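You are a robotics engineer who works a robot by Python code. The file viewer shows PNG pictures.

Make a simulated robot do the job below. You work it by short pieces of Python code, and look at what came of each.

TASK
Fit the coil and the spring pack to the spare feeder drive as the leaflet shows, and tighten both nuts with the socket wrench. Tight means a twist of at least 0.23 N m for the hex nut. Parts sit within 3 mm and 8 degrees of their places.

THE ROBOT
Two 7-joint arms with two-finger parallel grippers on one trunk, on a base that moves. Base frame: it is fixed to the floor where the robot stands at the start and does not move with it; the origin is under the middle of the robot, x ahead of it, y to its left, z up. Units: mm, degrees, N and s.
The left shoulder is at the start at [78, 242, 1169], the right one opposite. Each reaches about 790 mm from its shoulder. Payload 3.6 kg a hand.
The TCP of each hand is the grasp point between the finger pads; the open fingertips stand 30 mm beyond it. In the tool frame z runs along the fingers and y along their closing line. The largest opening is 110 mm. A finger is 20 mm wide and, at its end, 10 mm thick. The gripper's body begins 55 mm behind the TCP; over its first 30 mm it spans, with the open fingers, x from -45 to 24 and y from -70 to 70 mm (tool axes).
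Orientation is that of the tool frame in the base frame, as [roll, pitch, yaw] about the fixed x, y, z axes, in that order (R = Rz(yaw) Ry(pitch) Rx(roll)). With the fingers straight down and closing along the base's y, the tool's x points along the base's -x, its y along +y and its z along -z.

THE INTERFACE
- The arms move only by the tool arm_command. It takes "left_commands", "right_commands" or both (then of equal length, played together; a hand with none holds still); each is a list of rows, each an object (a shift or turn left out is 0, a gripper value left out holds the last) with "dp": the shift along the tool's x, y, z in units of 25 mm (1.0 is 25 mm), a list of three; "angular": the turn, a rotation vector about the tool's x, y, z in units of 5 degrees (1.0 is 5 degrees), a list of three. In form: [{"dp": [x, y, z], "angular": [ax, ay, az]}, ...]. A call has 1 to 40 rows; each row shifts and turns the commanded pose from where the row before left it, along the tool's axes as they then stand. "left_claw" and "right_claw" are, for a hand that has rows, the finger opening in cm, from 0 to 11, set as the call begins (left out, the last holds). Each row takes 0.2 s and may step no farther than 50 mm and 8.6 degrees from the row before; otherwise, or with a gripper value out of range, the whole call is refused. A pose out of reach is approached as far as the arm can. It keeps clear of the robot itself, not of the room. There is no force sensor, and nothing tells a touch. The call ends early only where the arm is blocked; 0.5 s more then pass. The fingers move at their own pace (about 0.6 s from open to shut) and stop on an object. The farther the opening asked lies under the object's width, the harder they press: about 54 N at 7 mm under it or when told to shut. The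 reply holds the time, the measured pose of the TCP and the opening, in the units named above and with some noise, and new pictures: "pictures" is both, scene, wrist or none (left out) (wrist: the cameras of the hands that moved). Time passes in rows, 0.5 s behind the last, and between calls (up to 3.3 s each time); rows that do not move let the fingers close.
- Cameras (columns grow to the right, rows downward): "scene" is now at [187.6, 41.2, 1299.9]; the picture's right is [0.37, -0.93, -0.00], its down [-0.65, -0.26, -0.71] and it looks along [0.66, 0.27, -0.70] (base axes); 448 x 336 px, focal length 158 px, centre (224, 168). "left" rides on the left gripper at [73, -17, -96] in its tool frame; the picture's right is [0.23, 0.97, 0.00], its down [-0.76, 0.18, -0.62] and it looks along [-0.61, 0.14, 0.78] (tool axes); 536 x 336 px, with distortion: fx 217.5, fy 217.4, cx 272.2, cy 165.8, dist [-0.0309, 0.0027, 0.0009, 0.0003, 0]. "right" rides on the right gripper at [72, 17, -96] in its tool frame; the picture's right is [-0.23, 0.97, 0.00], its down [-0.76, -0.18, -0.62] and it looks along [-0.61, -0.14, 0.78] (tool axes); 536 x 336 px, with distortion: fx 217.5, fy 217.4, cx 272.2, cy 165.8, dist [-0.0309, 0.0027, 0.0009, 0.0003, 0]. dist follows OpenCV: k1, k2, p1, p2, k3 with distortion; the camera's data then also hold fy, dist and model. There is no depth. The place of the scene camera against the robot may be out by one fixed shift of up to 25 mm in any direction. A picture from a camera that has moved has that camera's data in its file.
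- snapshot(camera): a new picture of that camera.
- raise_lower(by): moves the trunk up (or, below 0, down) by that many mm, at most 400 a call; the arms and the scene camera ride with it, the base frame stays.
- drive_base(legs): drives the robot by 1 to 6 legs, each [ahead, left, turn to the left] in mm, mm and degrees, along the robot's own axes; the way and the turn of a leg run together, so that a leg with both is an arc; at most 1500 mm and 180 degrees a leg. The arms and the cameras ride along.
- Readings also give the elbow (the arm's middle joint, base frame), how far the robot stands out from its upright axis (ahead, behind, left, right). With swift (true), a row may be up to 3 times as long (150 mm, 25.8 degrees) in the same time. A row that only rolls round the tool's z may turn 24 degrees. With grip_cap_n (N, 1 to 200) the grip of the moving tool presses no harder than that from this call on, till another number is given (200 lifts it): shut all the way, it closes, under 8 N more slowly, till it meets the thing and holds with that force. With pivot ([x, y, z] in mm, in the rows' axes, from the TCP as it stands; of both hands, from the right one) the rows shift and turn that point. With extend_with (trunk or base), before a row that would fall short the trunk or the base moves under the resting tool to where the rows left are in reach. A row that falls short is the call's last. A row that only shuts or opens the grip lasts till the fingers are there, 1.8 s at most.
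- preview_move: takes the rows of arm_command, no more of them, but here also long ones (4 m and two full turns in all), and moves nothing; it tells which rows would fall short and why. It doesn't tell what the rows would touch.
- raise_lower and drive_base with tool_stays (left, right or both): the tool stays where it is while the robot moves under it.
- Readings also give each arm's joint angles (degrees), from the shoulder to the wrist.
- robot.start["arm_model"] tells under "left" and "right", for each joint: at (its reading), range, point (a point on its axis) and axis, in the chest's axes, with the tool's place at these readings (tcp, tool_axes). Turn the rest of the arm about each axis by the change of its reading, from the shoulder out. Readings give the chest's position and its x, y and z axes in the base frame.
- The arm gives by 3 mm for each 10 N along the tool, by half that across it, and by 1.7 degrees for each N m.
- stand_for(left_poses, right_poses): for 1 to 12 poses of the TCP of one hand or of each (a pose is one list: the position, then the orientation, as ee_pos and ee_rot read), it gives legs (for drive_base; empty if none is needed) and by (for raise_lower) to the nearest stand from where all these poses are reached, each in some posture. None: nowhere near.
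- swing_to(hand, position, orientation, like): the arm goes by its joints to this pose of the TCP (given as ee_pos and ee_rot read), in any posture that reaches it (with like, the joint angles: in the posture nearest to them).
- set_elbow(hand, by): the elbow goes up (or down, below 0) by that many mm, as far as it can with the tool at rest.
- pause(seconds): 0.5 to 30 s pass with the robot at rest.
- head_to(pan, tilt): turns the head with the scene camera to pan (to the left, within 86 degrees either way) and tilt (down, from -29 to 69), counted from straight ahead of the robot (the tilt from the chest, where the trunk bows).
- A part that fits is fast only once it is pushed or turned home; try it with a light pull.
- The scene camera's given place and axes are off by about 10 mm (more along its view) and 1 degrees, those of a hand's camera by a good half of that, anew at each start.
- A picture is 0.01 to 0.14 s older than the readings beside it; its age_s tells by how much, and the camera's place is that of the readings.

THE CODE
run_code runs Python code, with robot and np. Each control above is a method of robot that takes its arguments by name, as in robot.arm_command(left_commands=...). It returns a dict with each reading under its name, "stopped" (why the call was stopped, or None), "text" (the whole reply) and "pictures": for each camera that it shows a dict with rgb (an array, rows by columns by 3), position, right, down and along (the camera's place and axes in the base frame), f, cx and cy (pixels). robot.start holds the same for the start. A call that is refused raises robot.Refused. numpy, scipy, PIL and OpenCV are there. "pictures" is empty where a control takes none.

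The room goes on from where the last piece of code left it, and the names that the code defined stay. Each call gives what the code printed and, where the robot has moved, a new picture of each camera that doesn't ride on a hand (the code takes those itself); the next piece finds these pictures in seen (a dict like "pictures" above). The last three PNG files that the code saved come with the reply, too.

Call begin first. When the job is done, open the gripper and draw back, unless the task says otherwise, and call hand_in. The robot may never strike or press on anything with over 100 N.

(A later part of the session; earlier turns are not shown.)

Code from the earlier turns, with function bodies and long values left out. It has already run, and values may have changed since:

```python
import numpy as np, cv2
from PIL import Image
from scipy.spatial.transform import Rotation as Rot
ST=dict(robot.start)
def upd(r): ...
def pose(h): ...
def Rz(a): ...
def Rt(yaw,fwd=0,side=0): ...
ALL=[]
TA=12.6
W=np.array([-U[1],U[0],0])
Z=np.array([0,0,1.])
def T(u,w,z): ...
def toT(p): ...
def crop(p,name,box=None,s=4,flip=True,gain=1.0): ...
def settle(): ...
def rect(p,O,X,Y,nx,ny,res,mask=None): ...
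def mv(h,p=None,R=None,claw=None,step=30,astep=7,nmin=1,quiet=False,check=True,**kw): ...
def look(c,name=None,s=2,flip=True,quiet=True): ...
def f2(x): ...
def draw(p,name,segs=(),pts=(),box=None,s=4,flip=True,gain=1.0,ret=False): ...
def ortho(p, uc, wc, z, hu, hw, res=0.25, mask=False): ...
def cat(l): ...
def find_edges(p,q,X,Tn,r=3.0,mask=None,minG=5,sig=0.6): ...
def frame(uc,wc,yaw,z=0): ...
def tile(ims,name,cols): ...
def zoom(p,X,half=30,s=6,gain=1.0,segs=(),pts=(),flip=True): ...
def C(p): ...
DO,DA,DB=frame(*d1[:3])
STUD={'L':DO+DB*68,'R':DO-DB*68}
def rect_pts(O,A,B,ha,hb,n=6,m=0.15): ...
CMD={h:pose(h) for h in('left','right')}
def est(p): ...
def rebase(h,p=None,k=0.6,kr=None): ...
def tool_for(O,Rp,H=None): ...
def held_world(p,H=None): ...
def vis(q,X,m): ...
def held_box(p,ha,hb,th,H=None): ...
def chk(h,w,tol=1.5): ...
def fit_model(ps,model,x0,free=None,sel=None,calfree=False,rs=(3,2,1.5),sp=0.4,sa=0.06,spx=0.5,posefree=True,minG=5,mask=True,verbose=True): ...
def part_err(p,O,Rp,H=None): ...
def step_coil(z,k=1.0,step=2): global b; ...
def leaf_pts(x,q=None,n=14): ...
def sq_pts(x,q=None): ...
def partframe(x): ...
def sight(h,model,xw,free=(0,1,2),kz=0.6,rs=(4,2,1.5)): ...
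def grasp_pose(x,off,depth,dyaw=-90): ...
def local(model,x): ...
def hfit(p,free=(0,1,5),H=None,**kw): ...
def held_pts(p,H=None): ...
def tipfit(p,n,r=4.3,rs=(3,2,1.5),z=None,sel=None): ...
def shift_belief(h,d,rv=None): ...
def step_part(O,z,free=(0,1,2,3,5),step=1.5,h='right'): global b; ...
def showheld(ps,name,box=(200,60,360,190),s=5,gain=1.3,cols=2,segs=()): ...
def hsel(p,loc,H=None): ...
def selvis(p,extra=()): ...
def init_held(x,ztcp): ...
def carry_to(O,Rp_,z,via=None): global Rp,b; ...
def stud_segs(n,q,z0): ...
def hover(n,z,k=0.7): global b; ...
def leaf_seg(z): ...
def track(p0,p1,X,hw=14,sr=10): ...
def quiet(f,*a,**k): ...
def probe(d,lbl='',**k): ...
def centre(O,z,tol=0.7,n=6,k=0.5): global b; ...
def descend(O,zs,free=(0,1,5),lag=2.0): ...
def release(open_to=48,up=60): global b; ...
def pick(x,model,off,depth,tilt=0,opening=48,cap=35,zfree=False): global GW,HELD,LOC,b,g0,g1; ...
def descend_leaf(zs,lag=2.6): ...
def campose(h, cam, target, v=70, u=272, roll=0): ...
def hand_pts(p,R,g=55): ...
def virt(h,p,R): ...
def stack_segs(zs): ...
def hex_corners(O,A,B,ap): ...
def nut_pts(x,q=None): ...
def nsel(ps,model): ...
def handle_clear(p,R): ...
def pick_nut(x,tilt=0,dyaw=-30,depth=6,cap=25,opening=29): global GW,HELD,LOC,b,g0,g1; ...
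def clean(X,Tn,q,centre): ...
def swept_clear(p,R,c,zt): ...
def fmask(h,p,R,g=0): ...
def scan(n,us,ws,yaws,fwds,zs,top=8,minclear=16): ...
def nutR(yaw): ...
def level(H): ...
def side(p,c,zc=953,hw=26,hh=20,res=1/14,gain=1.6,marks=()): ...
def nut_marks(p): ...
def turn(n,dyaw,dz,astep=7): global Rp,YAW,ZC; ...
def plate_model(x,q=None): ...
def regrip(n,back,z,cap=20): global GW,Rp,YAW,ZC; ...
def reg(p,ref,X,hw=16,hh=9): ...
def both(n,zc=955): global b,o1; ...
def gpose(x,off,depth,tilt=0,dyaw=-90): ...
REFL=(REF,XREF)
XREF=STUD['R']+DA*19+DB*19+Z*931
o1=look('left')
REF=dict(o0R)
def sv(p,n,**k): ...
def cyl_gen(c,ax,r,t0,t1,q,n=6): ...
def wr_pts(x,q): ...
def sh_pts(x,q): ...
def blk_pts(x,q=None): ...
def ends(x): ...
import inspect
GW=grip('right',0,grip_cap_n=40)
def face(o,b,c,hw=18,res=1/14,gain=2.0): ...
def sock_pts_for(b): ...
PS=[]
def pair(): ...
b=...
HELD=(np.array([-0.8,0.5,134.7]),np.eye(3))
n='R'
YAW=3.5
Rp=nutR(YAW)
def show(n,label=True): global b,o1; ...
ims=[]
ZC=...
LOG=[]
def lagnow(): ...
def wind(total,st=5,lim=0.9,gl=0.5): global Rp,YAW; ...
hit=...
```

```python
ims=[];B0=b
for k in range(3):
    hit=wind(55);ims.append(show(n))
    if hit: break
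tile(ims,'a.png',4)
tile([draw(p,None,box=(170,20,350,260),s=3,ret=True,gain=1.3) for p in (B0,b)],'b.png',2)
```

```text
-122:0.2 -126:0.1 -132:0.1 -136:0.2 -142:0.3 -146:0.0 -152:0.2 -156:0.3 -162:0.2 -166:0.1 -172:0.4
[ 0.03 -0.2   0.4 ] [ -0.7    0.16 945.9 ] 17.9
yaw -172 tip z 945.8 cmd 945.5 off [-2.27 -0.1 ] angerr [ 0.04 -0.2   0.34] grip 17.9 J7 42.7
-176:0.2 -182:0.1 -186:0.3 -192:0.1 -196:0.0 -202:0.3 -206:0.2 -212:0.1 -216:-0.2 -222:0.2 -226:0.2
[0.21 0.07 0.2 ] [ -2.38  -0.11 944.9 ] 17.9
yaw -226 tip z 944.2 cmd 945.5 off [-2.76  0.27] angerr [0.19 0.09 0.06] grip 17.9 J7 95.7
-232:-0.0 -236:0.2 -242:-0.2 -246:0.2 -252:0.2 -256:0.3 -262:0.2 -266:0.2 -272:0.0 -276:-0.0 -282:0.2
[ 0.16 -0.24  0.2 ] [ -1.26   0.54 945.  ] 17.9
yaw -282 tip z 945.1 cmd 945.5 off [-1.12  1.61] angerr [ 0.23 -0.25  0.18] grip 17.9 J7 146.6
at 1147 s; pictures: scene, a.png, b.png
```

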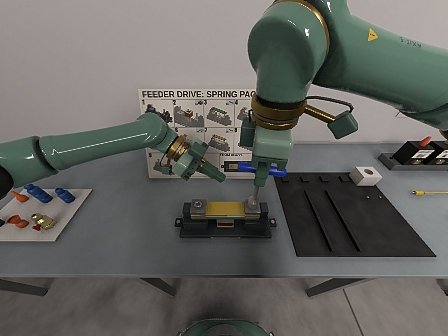

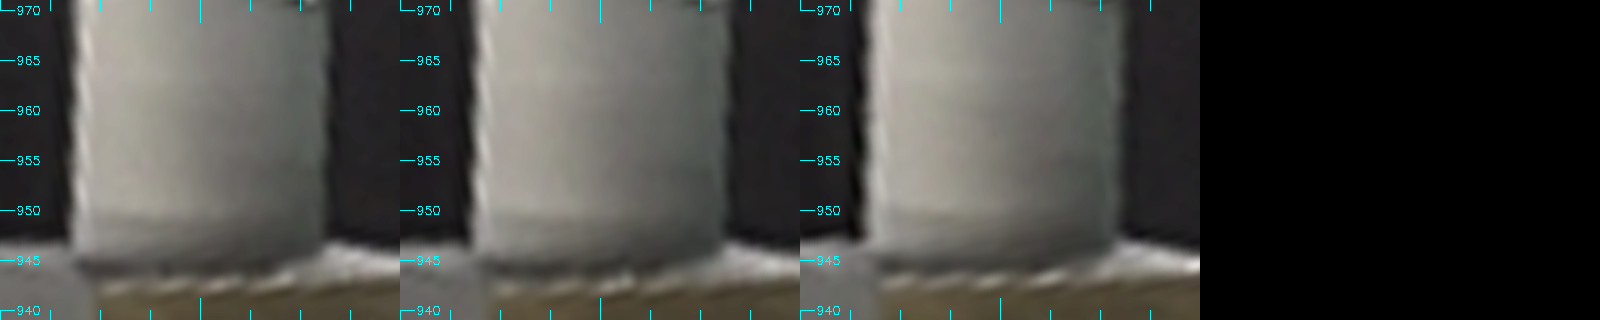

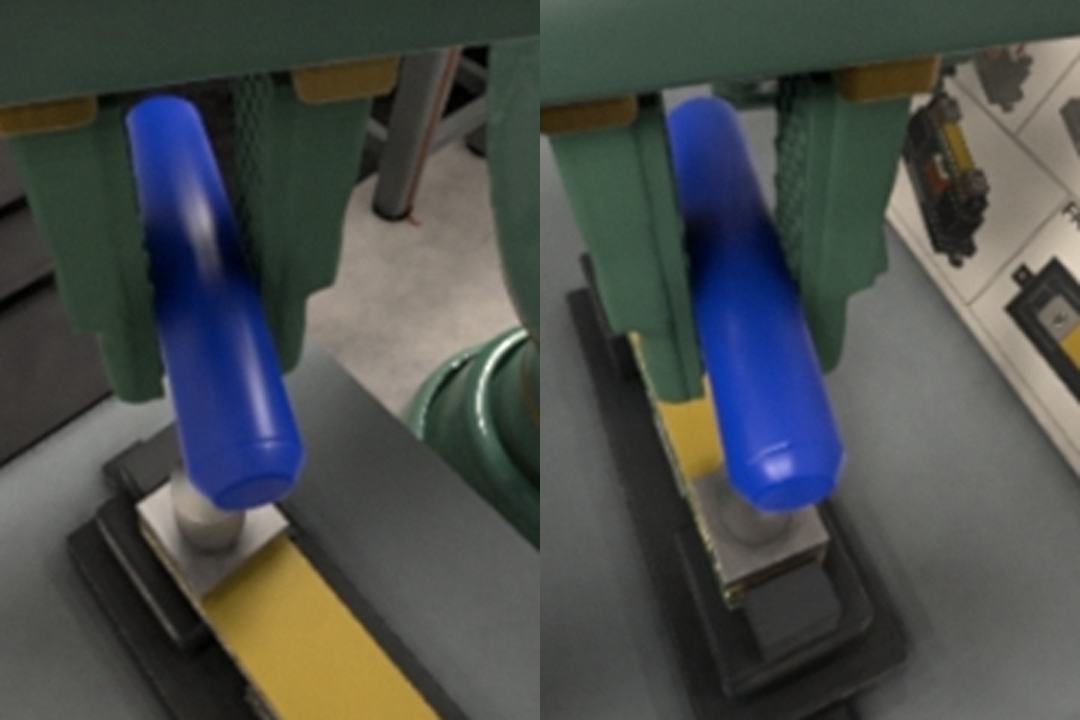

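```python
ims=[]
YAW+=1.5;Rp=nutR(YAW);mv('right',*tool_for(STUD[n]+Z*ZC,Rp),quiet=True,check=False)
for ZC in (950,956,964):
    mv('right',*tool_for(STUD[n]+Z*ZC,Rp),step=1.5,quiet=True);ims.append(show(n))
tile(ims,'a.png',4)
tile([side(reg(p,REF,XREF),STUD[n],950,hw=16,hh=11,res=1/22) for p in (PS[0][1],o1)],'b.png',2)
```

```text
yaw -280 tip z 949.6 cmd 950.0 off [-1.73  1.11] angerr [ 0.15 -0.25  0.23] grip 17.9 J7 144.9
yaw -280 tip z 954.9 cmd 956.0 off [-1.36  1.08] angerr [ 0.12 -0.21  0.12] grip 17.9 J7 144.3
yaw -280 tip z 962.4 cmd 964.0 off [-0.18 -0.52] angerr [ 0.13 -0.19  0.18] grip 17.9 J7 143.6
at 1153 s; pictures: scene, a.png, b.png
```

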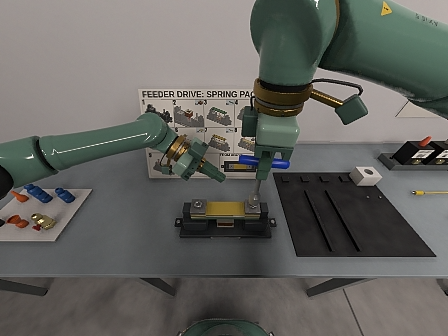

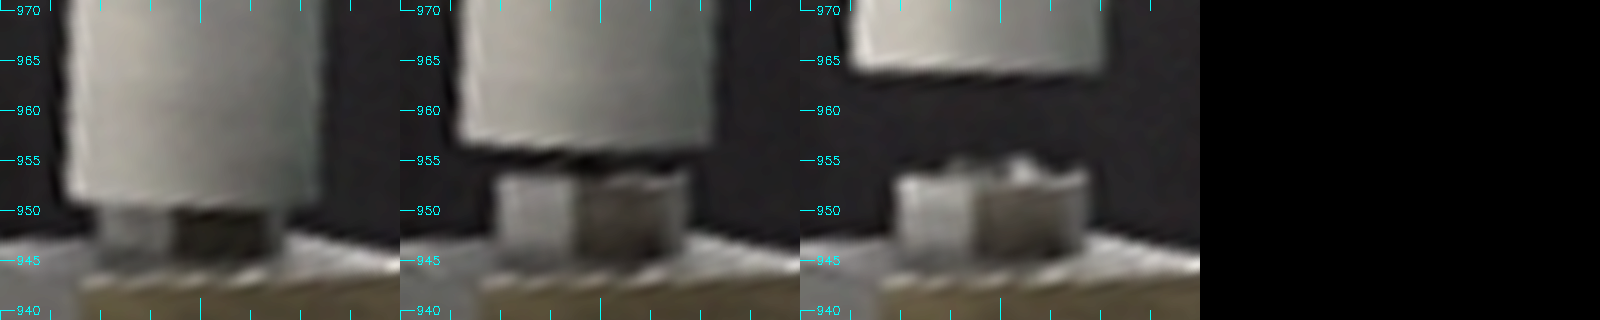

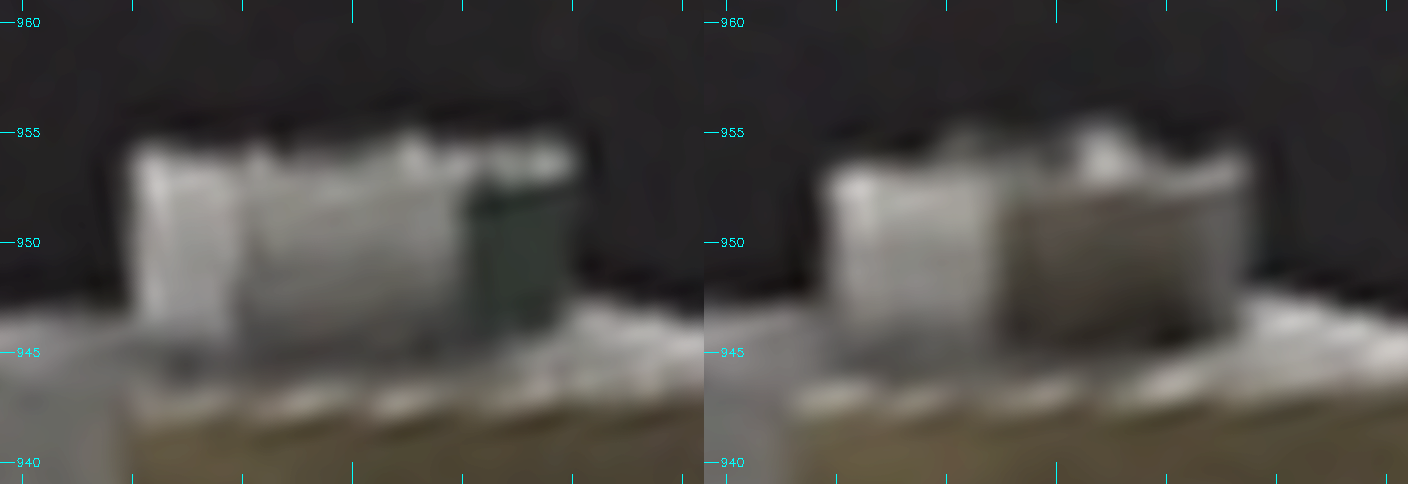

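```python
def edges(im,z0,z1,zc,hh,hw,res):
    g=im[int((zc+hh-z1)/res):int((zc+hh-z0)/res)].astype(float).mean((0,2));x=np.arange(len(g))*res-hw
    return x,g
def sock_lat(o,n,z0,z1,rr=12.7):
    q=C(reg(o,REF,XREF));c=STUD[n];v=(c+Z*950-q['position'])*[1,1,0];v/=np.linalg.norm(v);r=np.cross(v,Z);res=0.1;hw=20
    im,_=rect(q,c+Z*z1-r*hw,r,-Z,int(2*hw/res),int((z1-z0)/res),res);g=im.astype(float).mean((0,2));x=np.arange(len(g))*res-hw
    gg=np.gradient(g);l=(np.abs(x+rr)<4);rt=(np.abs(x-rr)<4)
    def pk(s,m):
        i=np.argmax(s*gg*m);w=np.clip(s*gg,0,None)**2*(np.abs(x-x[i])<1.3);return (x*w).sum()/w.sum()
    a,b_=pk(1,l),pk(-1,rt);return (a+b_)/2,(b_-a)/2,r
def calib(n,yaws,z=964):
    global YAW,Rp,HELD,ZC
    A=[];y=[];ZC=z
    for yw in yaws:
        while abs(YAW-yw)>1e-6:
            YAW+=np.clip(yw-YAW,-100,100);Rp=nutR(YAW);mv('right',*tool_for(STUD[n]+Z*ZC,Rp),astep=6,quiet=True);chk('right',GW)
        for k in range(2):
            b,o=pair();O,R=held_world(b);s,rad,r=sock_lat(o,n,O[2]+2,O[2]+8);pr=(O-STUD[n])@r
            print(yw,'seen %.2f pred %.2f rad %.2f'%(s,pr,rad));A.append([R[:,0]@r,R[:,1]@r,1]);y.append(s-pr)
    A=np.array(A);y=np.array(y);x=np.linalg.lstsq(np.vstack([A,[[0,0,1.0]]]),np.r_[y,0],rcond=None)[0];print('corr',x,'res',y-A@x)
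    HELD=(HELD[0]+[x[0],x[1],0],HELD[1]);print(HELD[0]);return x
print(sock_lat(o1,n,965,971)[:2], sock_lat(o1,n,947,952,9.5)[:2], sock_lat(PS[0][1],n,947,952,9.8)[:2])
calib(n,[-280,-180,-80,21])
```

```text
(np.float64(-2.2538468651036805), np.float64(12.553897809618922)) (np.float64(-0.702137896711613), np.float64(9.548378310358782)) (np.float64(0.12559335203186528), np.float64(10.078448202443909))
-280 seen -2.30 pred 0.07 rad 12.57
-280 seen -2.33 pred 0.07 rad 12.55
-180 seen 1.51 pred 2.51 rad 12.61
-180 seen 1.47 pred 2.52 rad 12.59
-80 seen 2.21 pred 0.80 rad 12.56
-80 seen 2.19 pred 0.86 rad 12.51
21 seen 0.51 pred 2.10 rad 12.53
21 seen 0.51 pred 2.10 rad 12.53
corr [ 0.93 -1.73 -0.66] res [ 0.21  0.17 -0.23 -0.29  0.11  0.03 -0.33 -0.33]
[  0.13  -1.23 134.7 ]
at 1169 s; pictures: scene
```

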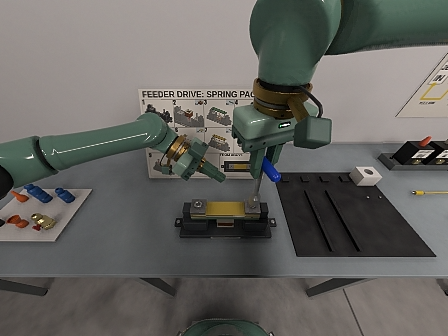

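```python
def seat(n,z0=957,zs=(955,953,951,949,947,945.5)):
    global ZC
    ZC=z0;d=centre(STUD[n],ZC,tol=0.6);ims=[show(n)]
    print('side %.2f'%sock_lat(o1,n,ZC+2,ZC+8)[0])
    for ZC in zs:
        mv('right',*tool_for(STUD[n]+Z*ZC,Rp),step=1,quiet=True);ims.append(show(n))
        if held_world(b)[0][2]-ZC>2.3 and ZC>946: print('held up');tile(ims,'a.png',4);return False
    tile(ims,'a.png',4);return True
quiet(rebase,'right',None,0.6)
seat(n)
```

```text
part at z 955.9 off [-1.4  -0.42 -1.1 ] ang [ 0.29  0.06 -0.16]
part at z 957.7 off [0.08 0.07 0.7 ] ang [-0.17  0.08 -0.19]
yaw 21 tip z 957.6 cmd 957.0 off [0.09 0.17] angerr [-0.17  0.08 -0.18] grip 17.9 J7 -147.8
side -1.29
yaw 21 tip z 955.2 cmd 955.0 off [ 0.92 -0.37] angerr [-0.14  0.13 -0.2 ] grip 17.9 J7 -147.7
yaw 21 tip z 952.7 cmd 953.0 off [-0.57 -0.4 ] angerr [-0.15  0.13 -0.22] grip 17.9 J7 -147.3
yaw 21 tip z 951.3 cmd 951.0 off [ 0.24 -0.12] angerr [ 0.02  0.17 -0.23] grip 17.9 J7 -147.2
yaw 21 tip z 949.3 cmd 949.0 off [-0.7   0.24] angerr [-0.09 -0.02 -0.17] grip 17.9 J7 -146.7
yaw 21 tip z 946.6 cmd 947.0 off [-0.18  0.15] angerr [-0.09 -0.04 -0.22] grip 17.9 J7 -146.6
yaw 21 tip z 945.0 cmd 945.5 off [-0.57  0.33] angerr [ 0.11  0.26 -0.13] grip 17.9 J7 -146.8
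at 1179 s; pictures: scene, a.png
```

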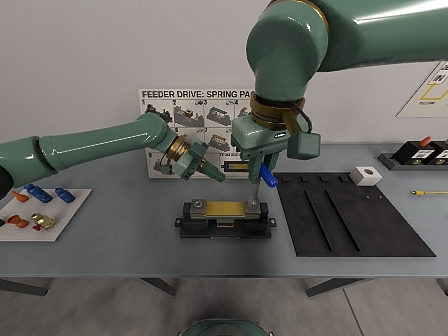

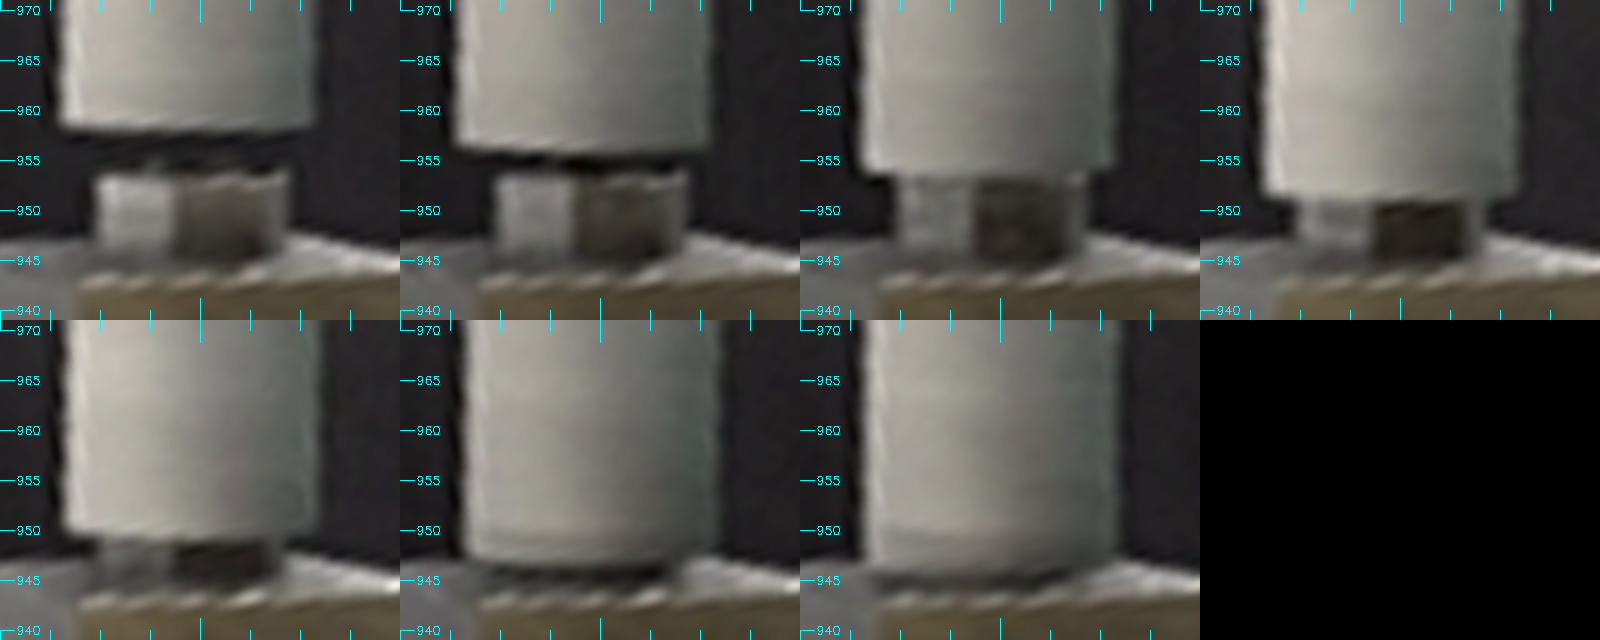

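```python
ims=[];B0=b
for k in range(3):
    hit=wind(48,4);ims.append(show(n))
    if hit: break
tile(ims,'a.png',4)
tile([draw(p,None,box=(170,20,350,260),s=3,ret=True,gain=1.3) for p in (B0,b)],'b.png',2)
```

```text
17:0.4 13:0.2 9:-0.1 5:0.1 1:0.2 -3:0.2 -7:0.2 -11:0.1 -15:-0.0 -19:0.3 -23:0.2 -27:0.1
[-0.23 -0.22  0.1 ] [ -0.66  -0.24 943.7 ] 17.7
yaw -27 tip z 944.3 cmd 945.5 off [-0.27 -0.34] angerr [-0.24 -0.23  0.09] grip 17.7 J7 -98.8
-31:0.3 -35:0.2 -39:0.2 -43:0.3 -47:0.3 -51:0.4 -55:-0.0 -59:0.1 -63:0.3 -67:0.3 -71:0.3 -75:-0.1
[-0.1  -0.03 -0.1 ] [  0.32   0.67 943.7 ] 17.7
yaw -75 tip z 944.2 cmd 945.5 off [-0.15 -0.13] angerr [-0.12 -0.16 -0.04] grip 17.7 J7 -51.4
-79:0.3 -83:0.2 -87:0.4 -91:0.1 -95:0.0 -99:0.2 -103:0.7 -107:1.2
stop [-0.32 -0.01  1.2 ] [ -0.1    1.01 943.6 ] 19.2
yaw -107 tip z 943.8 cmd 945.5 off [-0.68  0.56] angerr [-0.24 -0.06  1.18] grip 19.2 J7 -21.6
at 1203 s; pictures: scene, a.png, b.png
```

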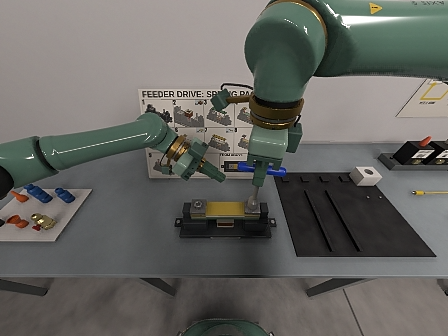

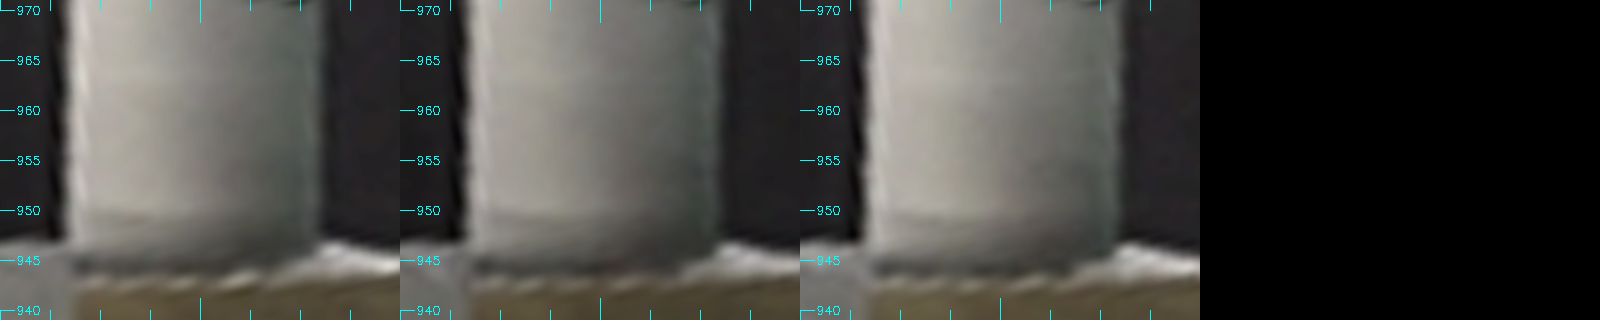

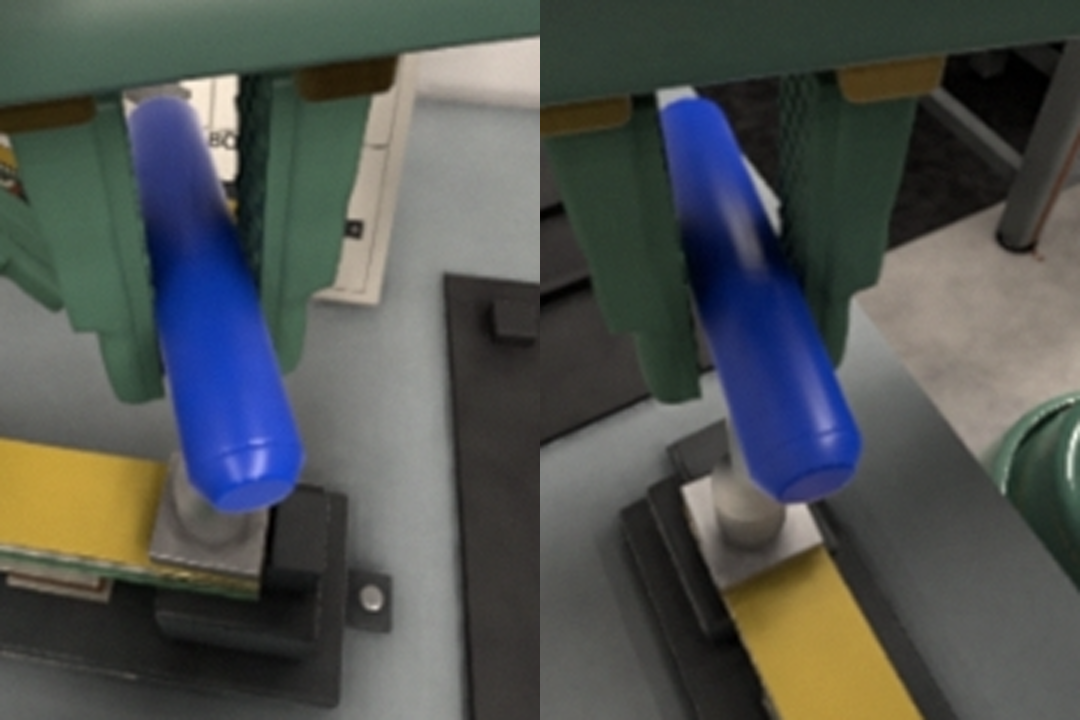

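```python
def handle_yaw(p):
    e,Re=est(p);yw=np.degrees(np.arctan2(Re[1,0],Re[0,0]))-TA+180;yw=YAW+((yw-YAW+180)%360-180)
    def m(x,q):
        ax=Re@Rz(-x[1])[:,0];return cat(cyl_gen(e+Re@np.array([0,x[0],x[2]]),ax,8.85,-34,34,q,16))
    best=None
    for a0 in (0,3,6):
        x=fit_model([p],m,[0,a0,1.0],free=[0,1],posefree=False,mask=False,rs=(3,2,1.5),verbose=False)[0]
        X,Tn=m(x,C(p));ed=find_edges(p,C(p),X,Tn,1.0,None,5);sc=ed[2].sum()
        if best is None or sc>best[0]: best=(sc,x)
    x=best[1];print('hand yaw %.1f handle in hand %.1f (y %.1f, n %d) -> handle yaw %.1f'%(yw,x[1],x[0],best[0],yw+x[1]));return yw+x[1]
handle_yaw(b);B1=b
YAW-=3;Rp=nutR(YAW);mv('right',*tool_for(STUD[n]+Z*ZC,Rp),astep=1.5,quiet=True,check=False)
upd(robot.pause(seconds=1.0));b=quiet(look,'right');print(lagnow(),ST['right_grip_width']);handle_yaw(b)
tile([draw(p,None,box=(170,20,350,260),s=3,ret=True,gain=1.3) for p in (B1,b)],'b.png',2)
```

```text
hand yaw -105.8 handle in hand 4.2 (y -0.3, n 20) -> handle yaw -101.6
(array([-0.22, -0.03,  1.2 ]), array([  0.08,   1.37, 943.7 ])) 20.2
hand yaw -108.8 handle in hand 7.0 (y -0.4, n 19) -> handle yaw -101.7
at 1205 s; pictures: scene, b.png
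```

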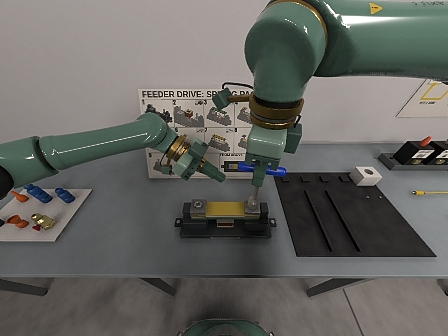

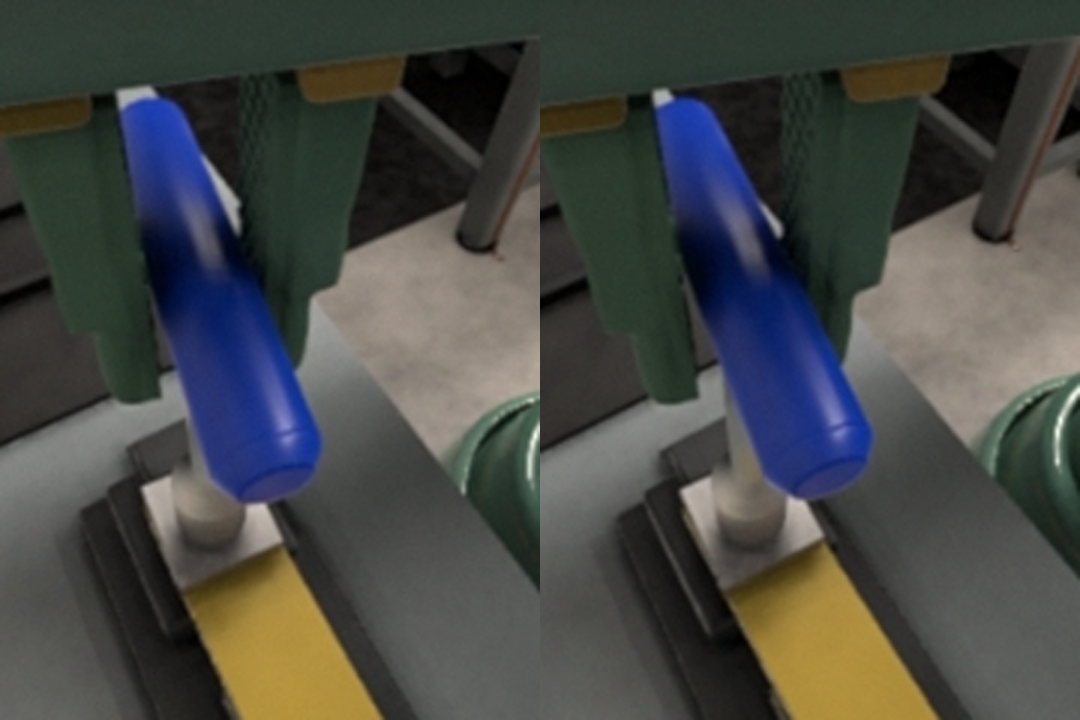

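```python
for YAW in (-106,-103,-101.5,-100.8):
    Rp=nutR(YAW);mv('right',*tool_for(STUD[n]+Z*ZC,Rp),astep=1.5,quiet=True,check=False);print(YAW,lagnow(),ST['right_grip_width'])
ims=[show(n)];handle_yaw(b)
for ZC in (950,956,966):
    mv('right',*tool_for(STUD[n]+Z*ZC,Rp),step=1.5,quiet=True);ims.append(show(n))
tile(ims,'a.png',4);TIGHT_R=o1
tile([side(reg(p,REF,XREF),STUD[n],950,hw=16,hh=11,res=1/22) for p in (PS[0][1],o1)],'b.png',2)
print(sock_lat(o1,n,968,974)[:2], sock_lat(o1,n,947,952,9.5)[:2])
```

```text
-106 (array([-0.17,  0.15,  0.3 ]), array([ -0.53,   1.17, 943.8 ])) 19.0
-103 (array([-0.16, -0.27,  0.  ]), array([  0.21,   1.47, 943.8 ])) 18.5
-101.5 (array([-0.24, -0.16, -0.1 ]), array([ -1.83,   0.75, 945.4 ])) 18.3
-100.8 (array([-0.14, -0.18, -0.2 ]), array([ -1.98,   1.01, 945.5 ])) 18.2
yaw -101 tip z 944.8 cmd 945.5 off [-2.17  0.95] angerr [-0.19 -0.31 -0.07] grip 17.8 J7 -26.1
hand yaw -100.9 handle in hand 0.4 (y -0.2, n 23) -> handle yaw -100.5
yaw -101 tip z 946.2 cmd 950.0 off [-0.59  0.11] angerr [-0.22  0.04  0.1 ] grip 17.8 J7 -26.7
yaw -101 tip z 949.6 cmd 956.0 off [-0.04  0.67] angerr [-0.16 -0.03  0.16] grip 17.8 J7 -27.2
yaw -101 tip z 965.4 cmd 966.0 off [-2.38 -0.33] angerr [-0.17 -0.06 -0.1 ] grip 17.8 J7 -28.3
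(np.float64(0.37331827656341154), np.float64(12.538928898736048)) (np.float64(-0.7959665527319535), np.float64(9.476166493899495))
at 1214 s; pictures: scene, a.png, b.png
```

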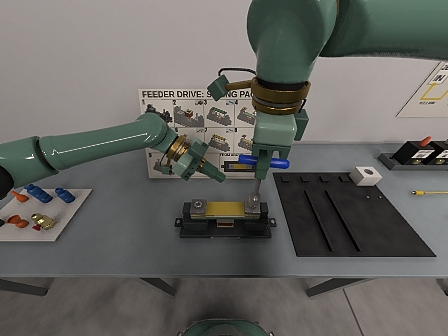

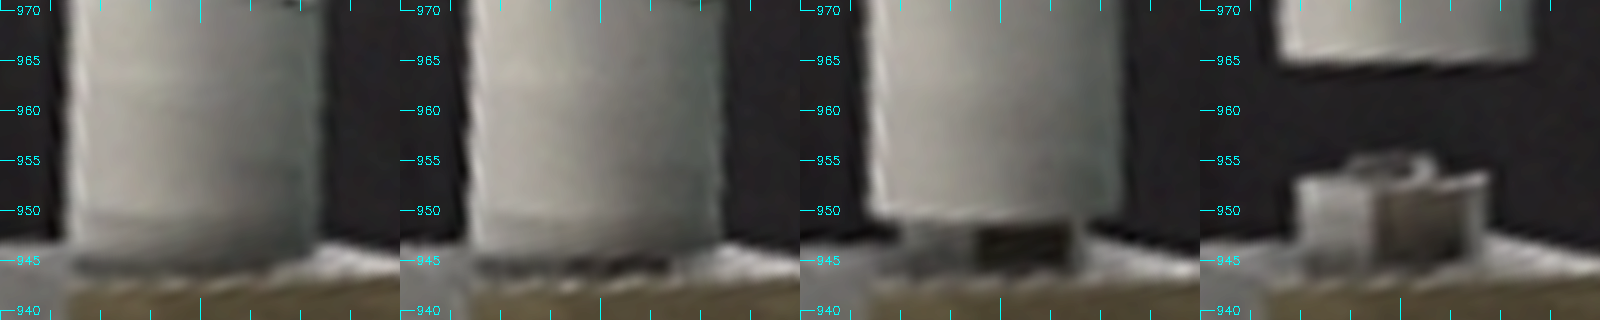

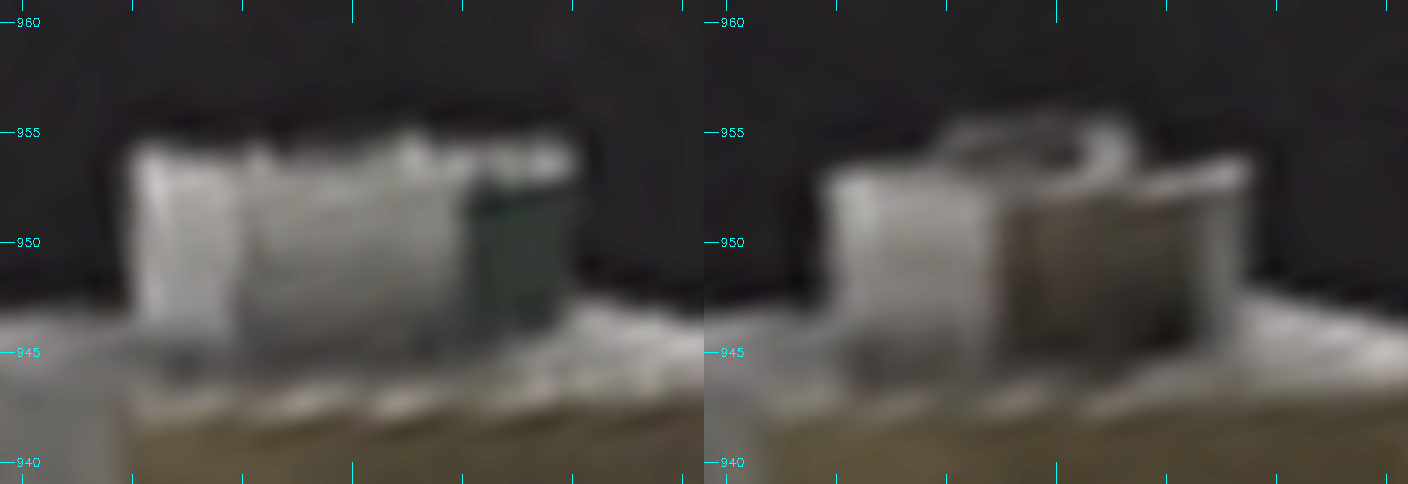

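```python
YAW=-90;Rp=nutR(YAW);mv('right',*tool_for(STUD['R']-W*55+Z*975,Rp),step=6,quiet=True);chk('right',GW)
settle();b=look('right');o=look('left')
uc,wc=toT(STUD['R'])[:2]
def ov(p,z,uc,wc,hu=35,hw=45,res=0.12,gain=1.4):
    im=ortho(p,uc,wc,z,hu,hw,res);im=np.ascontiguousarray(np.clip(im*float(gain),0,255).astype(np.uint8))
    for s_ in(-1,1):
        cv2.line(im,(0,int((hu+s_*20)/res)),(im.shape[1],int((hu+s_*20)/res)),(0,255,255),1)
    return im
tile([ov(PS[0][0],944.9,uc,wc),ov(b,944.9,uc,wc)],'a.png',2)
crop(b,'b.png',None,2,True)
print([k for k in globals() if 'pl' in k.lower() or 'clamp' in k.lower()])
```

```text
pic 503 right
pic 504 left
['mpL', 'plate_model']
at 1217 s; pictures: scene, a.png, b.png
```

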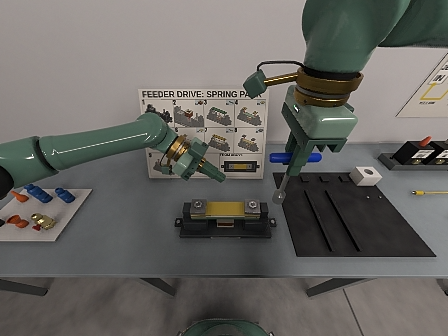

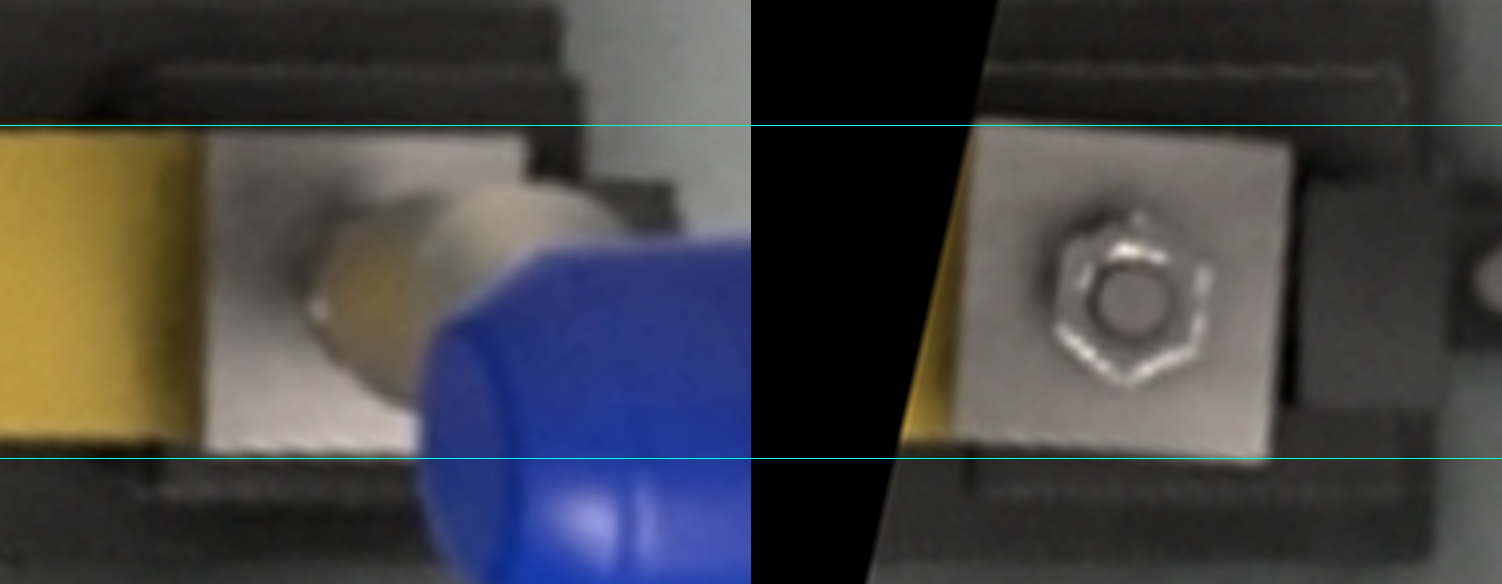

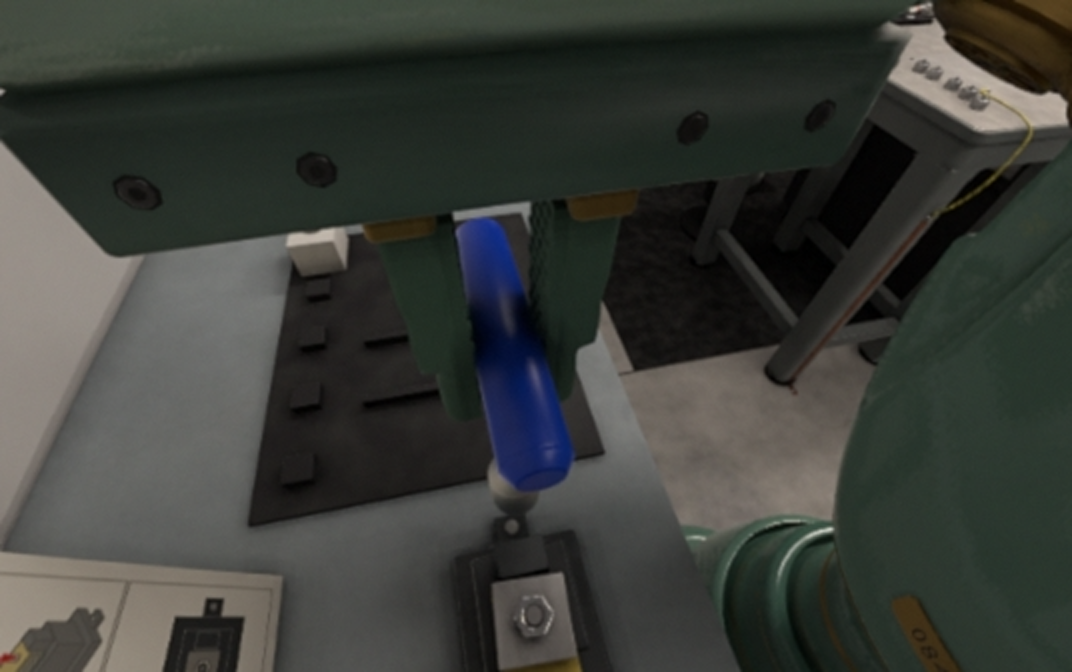

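```python
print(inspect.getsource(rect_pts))
def cp_pts(x,q=None):
    O,A,B=frame(x[0],x[1],x[2],x[3]);return cat(rect_pts(O,A,B,x[4],x[5],8))
xR=fit_model([b],cp_pts,[uc,wc,-4,944.9,19,19],free=[0,1,2,4,5],posefree=False,mask=False,rs=(2,1.5,1.2))[0]
print(type(REFL),[type(k) for k in REFL], toT(XREF))
REFR=(REF,XREF)
mv('left',T(660,360,970),Rt(TA-105,55),step=10)
n='L';YAW=-90;Rp=nutR(YAW)
mv('right',*tool_for(STUD['R']-W*55+Z*985,Rp),step=6,quiet=True)
mv('right',*tool_for(STUD['L']-W*45+Z*985,Rp),step=8);chk('right',GW)
settle();b=look('right');o=look('left');rebase('right',b)
uc,wc=toT(STUD['L'])[:2]
xL=fit_model([b],cp_pts,[uc,wc,0,944.9,19,19],free=[0,1,2,4,5],posefree=False,mask=False,rs=(2,1.5,1.2))[0]
tile([ov(b,953.5,uc,wc),side(o,STUD['L'],950,hw=30,hh=22,res=1/13)],'a.png',2);crop(o,'b.png',None,2,True)
```

```text
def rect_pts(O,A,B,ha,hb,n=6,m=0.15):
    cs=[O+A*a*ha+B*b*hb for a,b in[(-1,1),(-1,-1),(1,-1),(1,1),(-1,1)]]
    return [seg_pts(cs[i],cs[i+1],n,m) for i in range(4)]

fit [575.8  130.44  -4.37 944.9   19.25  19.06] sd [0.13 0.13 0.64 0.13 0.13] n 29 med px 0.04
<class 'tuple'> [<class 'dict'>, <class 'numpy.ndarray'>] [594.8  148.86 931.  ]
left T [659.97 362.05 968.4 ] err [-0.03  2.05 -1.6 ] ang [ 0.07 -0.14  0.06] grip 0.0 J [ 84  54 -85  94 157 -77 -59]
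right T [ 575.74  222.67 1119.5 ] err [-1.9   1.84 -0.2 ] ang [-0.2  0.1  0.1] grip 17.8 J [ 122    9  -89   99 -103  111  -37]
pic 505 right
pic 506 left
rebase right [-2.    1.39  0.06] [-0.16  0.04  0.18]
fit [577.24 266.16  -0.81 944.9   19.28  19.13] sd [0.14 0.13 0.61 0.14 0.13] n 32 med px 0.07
at 1225 s; pictures: scene, a.png, b.png
```

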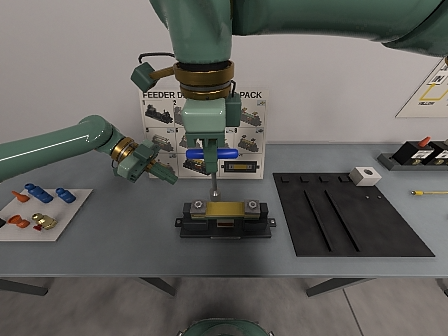

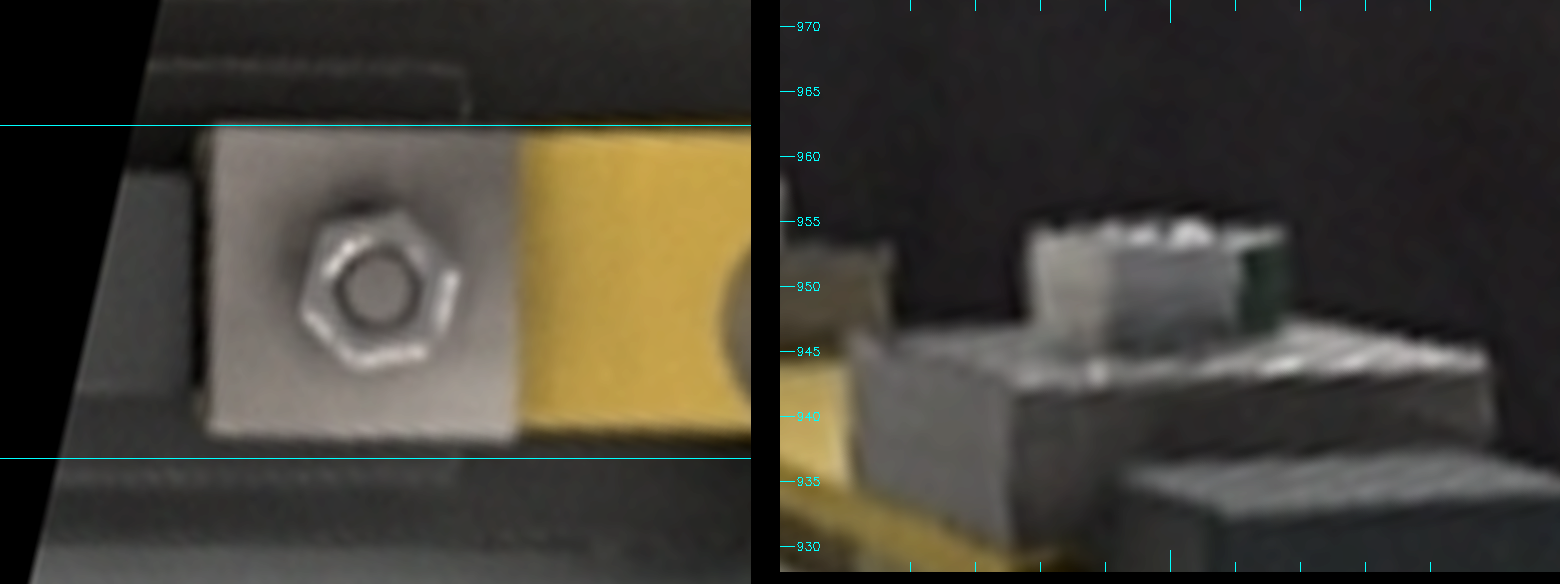

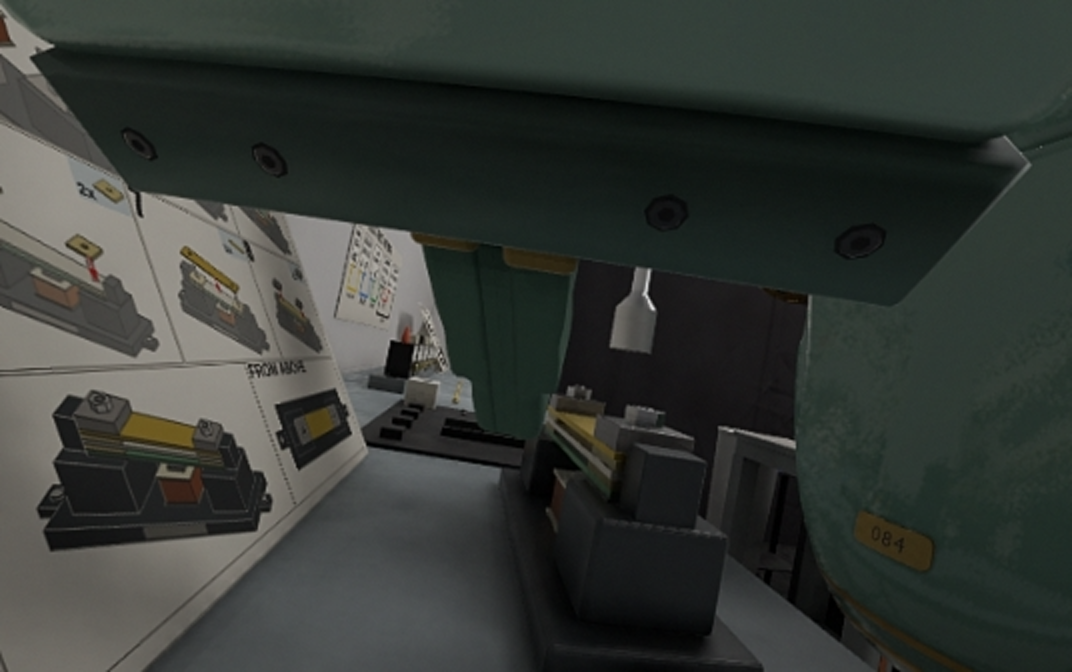

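```python
REF=o;XREF=STUD['L']+DB*40+Z*915
print(toT(XREF));NUT0=sock_lat(o,n,947.5,952,9.7)[0];print('nut at',NUT0)
Image.fromarray(zoom(o,XREF,20,10,2.0,pts=[XREF])).save('a.png')
mv('right',*tool_for(STUD['L']+Z*985,Rp),step=8,quiet=True)
YAW=-90;Rp=nutR(YAW);mv('right',*tool_for(STUD['L']+Z*966,Rp),step=4,quiet=True);quiet(rebase,'right',None,0.6)
calib(n,[-167,-77,13],z=965)
print('nut at',sock_lat(ALL[-1],n,947.5,952,9.7)[0])
```

```text
[576.61 305.95 915.  ]
nut at -2.7025110423917873
-167 seen 1.43 pred 2.73 rad 12.61
-167 seen 1.39 pred 2.62 rad 12.63
-77 seen -0.84 pred -0.11 rad 12.62
-77 seen -0.87 pred 0.04 rad 12.60
13 seen -1.26 pred 0.81 rad 12.66
13 seen -1.33 pred 0.05 rad 12.59
corr [ 0.04 -0.44 -1.2 ] res [-0.33 -0.27  0.09 -0.09 -0.64  0.04]
[  0.17  -1.67 134.7 ]
nut at -2.733715980063227
at 1242 s; pictures: scene, a.png
```

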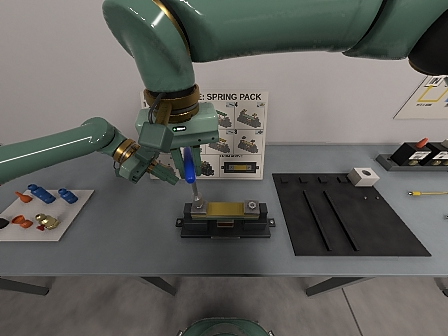

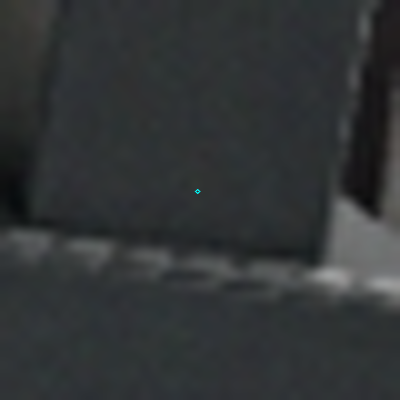

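```python
XREF=STUD['L']+DB*40+Z*910
quiet(rebase,'right',None,0.6);print(YAW,ST['right_joint angles'])
seat(n,zs=(955,953,951,949,947))
```

```text
13 [122.8, 1.0, -94.7, 92.4, -98.3, 102.7, -135.7]
part at z 956.9 off [ 0.09 -0.25 -0.11] ang [-0.03 -0.06  0.26]
part at z 957.0 off [-0.26 -0.06 -0.  ] ang [-0.02 -0.06  0.26]
yaw 13 tip z 957.0 cmd 957.0 off [-0.32 -0.05] angerr [-0.02 -0.06  0.26] grip 17.7 J7 -135.4
side -0.72
yaw 13 tip z 955.0 cmd 955.0 off [-0.6   0.67] angerr [ 0.01 -0.05  0.3 ] grip 17.7 J7 -135.2
yaw 13 tip z 953.8 cmd 953.0 off [-0.51 -0.51] angerr [0.01 0.01 0.27] grip 17.7 J7 -135.2
yaw 13 tip z 951.7 cmd 951.0 off [-0.83  0.51] angerr [-0.06 -0.11  0.29] grip 17.7 J7 -134.9
yaw 13 tip z 949.2 cmd 949.0 off [-0.97  0.21] angerr [0.01 0.02 0.33] grip 17.7 J7 -134.7
yaw 13 tip z 947.9 cmd 947.0 off [-0.34 -0.14] angerr [-0.04 -0.08  0.31] grip 17.7 J7 -134.5
at 1250 s; pictures: scene, a.png
```

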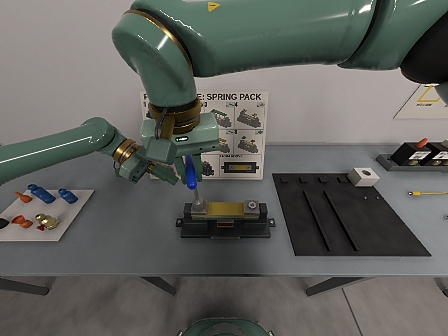

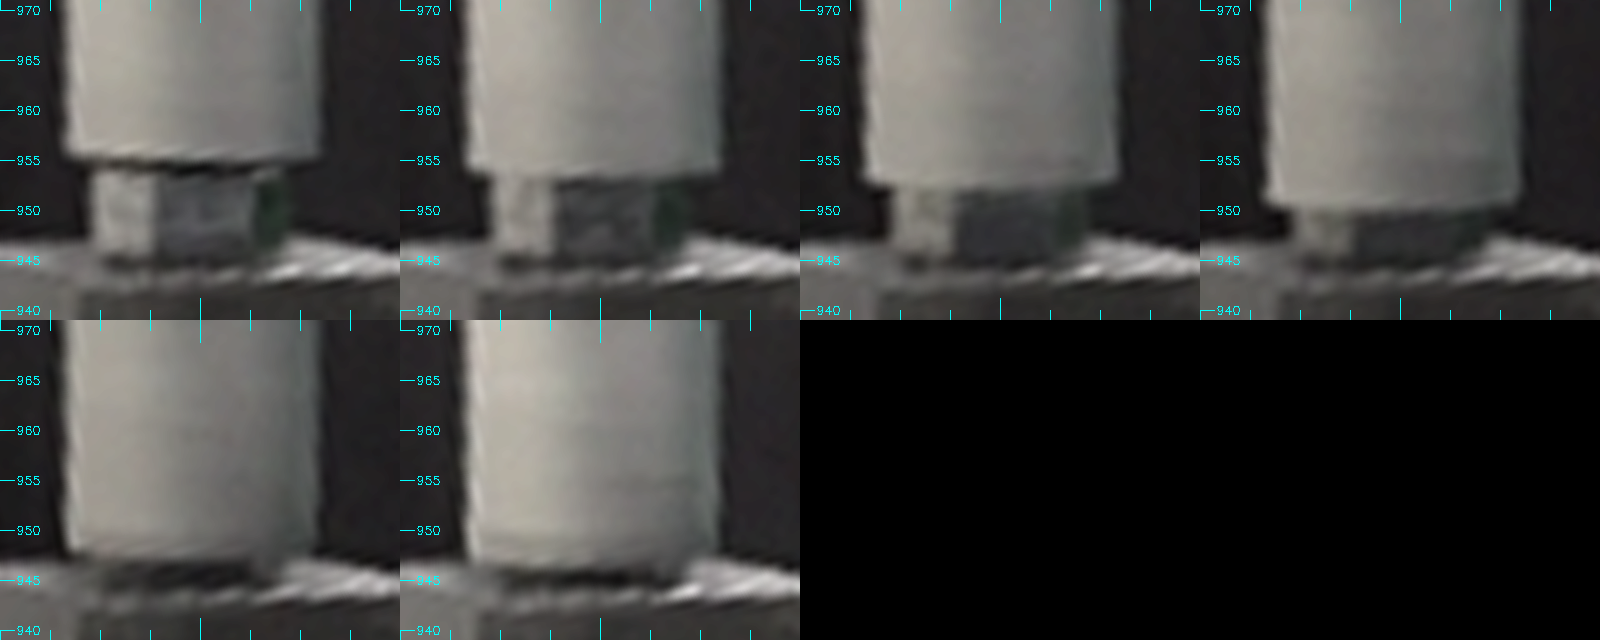

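```python
ims=[];B0=b
for k in range(4):
    hit=wind(48,4,lim=1.15);ims.append(show(n))
    if hit: break
tile(ims,'a.png',4)
tile([draw(p,None,box=(170,20,350,260),s=3,ret=True,gain=1.3) for p in (B0,b)],'b.png',2)
```

```text
9:0.1 5:0.4 1:0.2 -3:0.1 -7:0.3 -11:0.1 -15:-0.0 -19:0.2 -23:-0.1 -27:0.5 -31:0.2 -35:0.2
[-0.06 -0.08  0.2 ] [  0.88   1.07 946.7 ] 17.7
yaw -35 tip z 947.3 cmd 947.0 off [0.43 0.63] angerr [-0.13 -0.03  0.01] grip 17.7 J7 -87.4
-39:-0.0 -43:0.0 -47:-0.0 -51:0.2 -55:0.0 -59:0.4 -63:0.2 -67:0.0 -71:0.2 -75:0.1 -79:0.1 -83:0.0
[0.2  0.02 0.  ] [  0.92   0.88 946.5 ] 17.7
yaw -83 tip z 946.9 cmd 947.0 off [0.97 0.04] angerr [ 0.2   0.02 -0.05] grip 17.7 J7 -40.2
-87:0.3 -91:0.2 -95:0.3 -99:-0.0 -103:0.1 -107:0.4 -111:0.2 -115:0.2 -119:0.2 -123:-0.2 -127:0.2 -131:-0.1
[ 0.43 -0.11 -0.1 ] [  0.48   0.11 946.71] 17.7
yaw -131 tip z 946.8 cmd 947.0 off [ 0.48 -1.19] angerr [ 0.39 -0.1   0.  ] grip 17.7 J7 7.1
-135:0.3 -139:0.2 -143:0.3 -147:0.2 -151:-0.1 -155:0.1 -159:0.3 -163:-0.0 -167:0.3 -171:0.1 -175:-0.0 -179:0.2
[0.1 0.  0.2] [  0.74  -2.21 946.9 ] 17.7
yaw -179 tip z 946.6 cmd 947.0 off [-0.73 -2.52] angerr [0.05 0.09 0.2 ] grip 17.7 J7 52.7
at 1286 s; pictures: scene, a.png, b.png
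```

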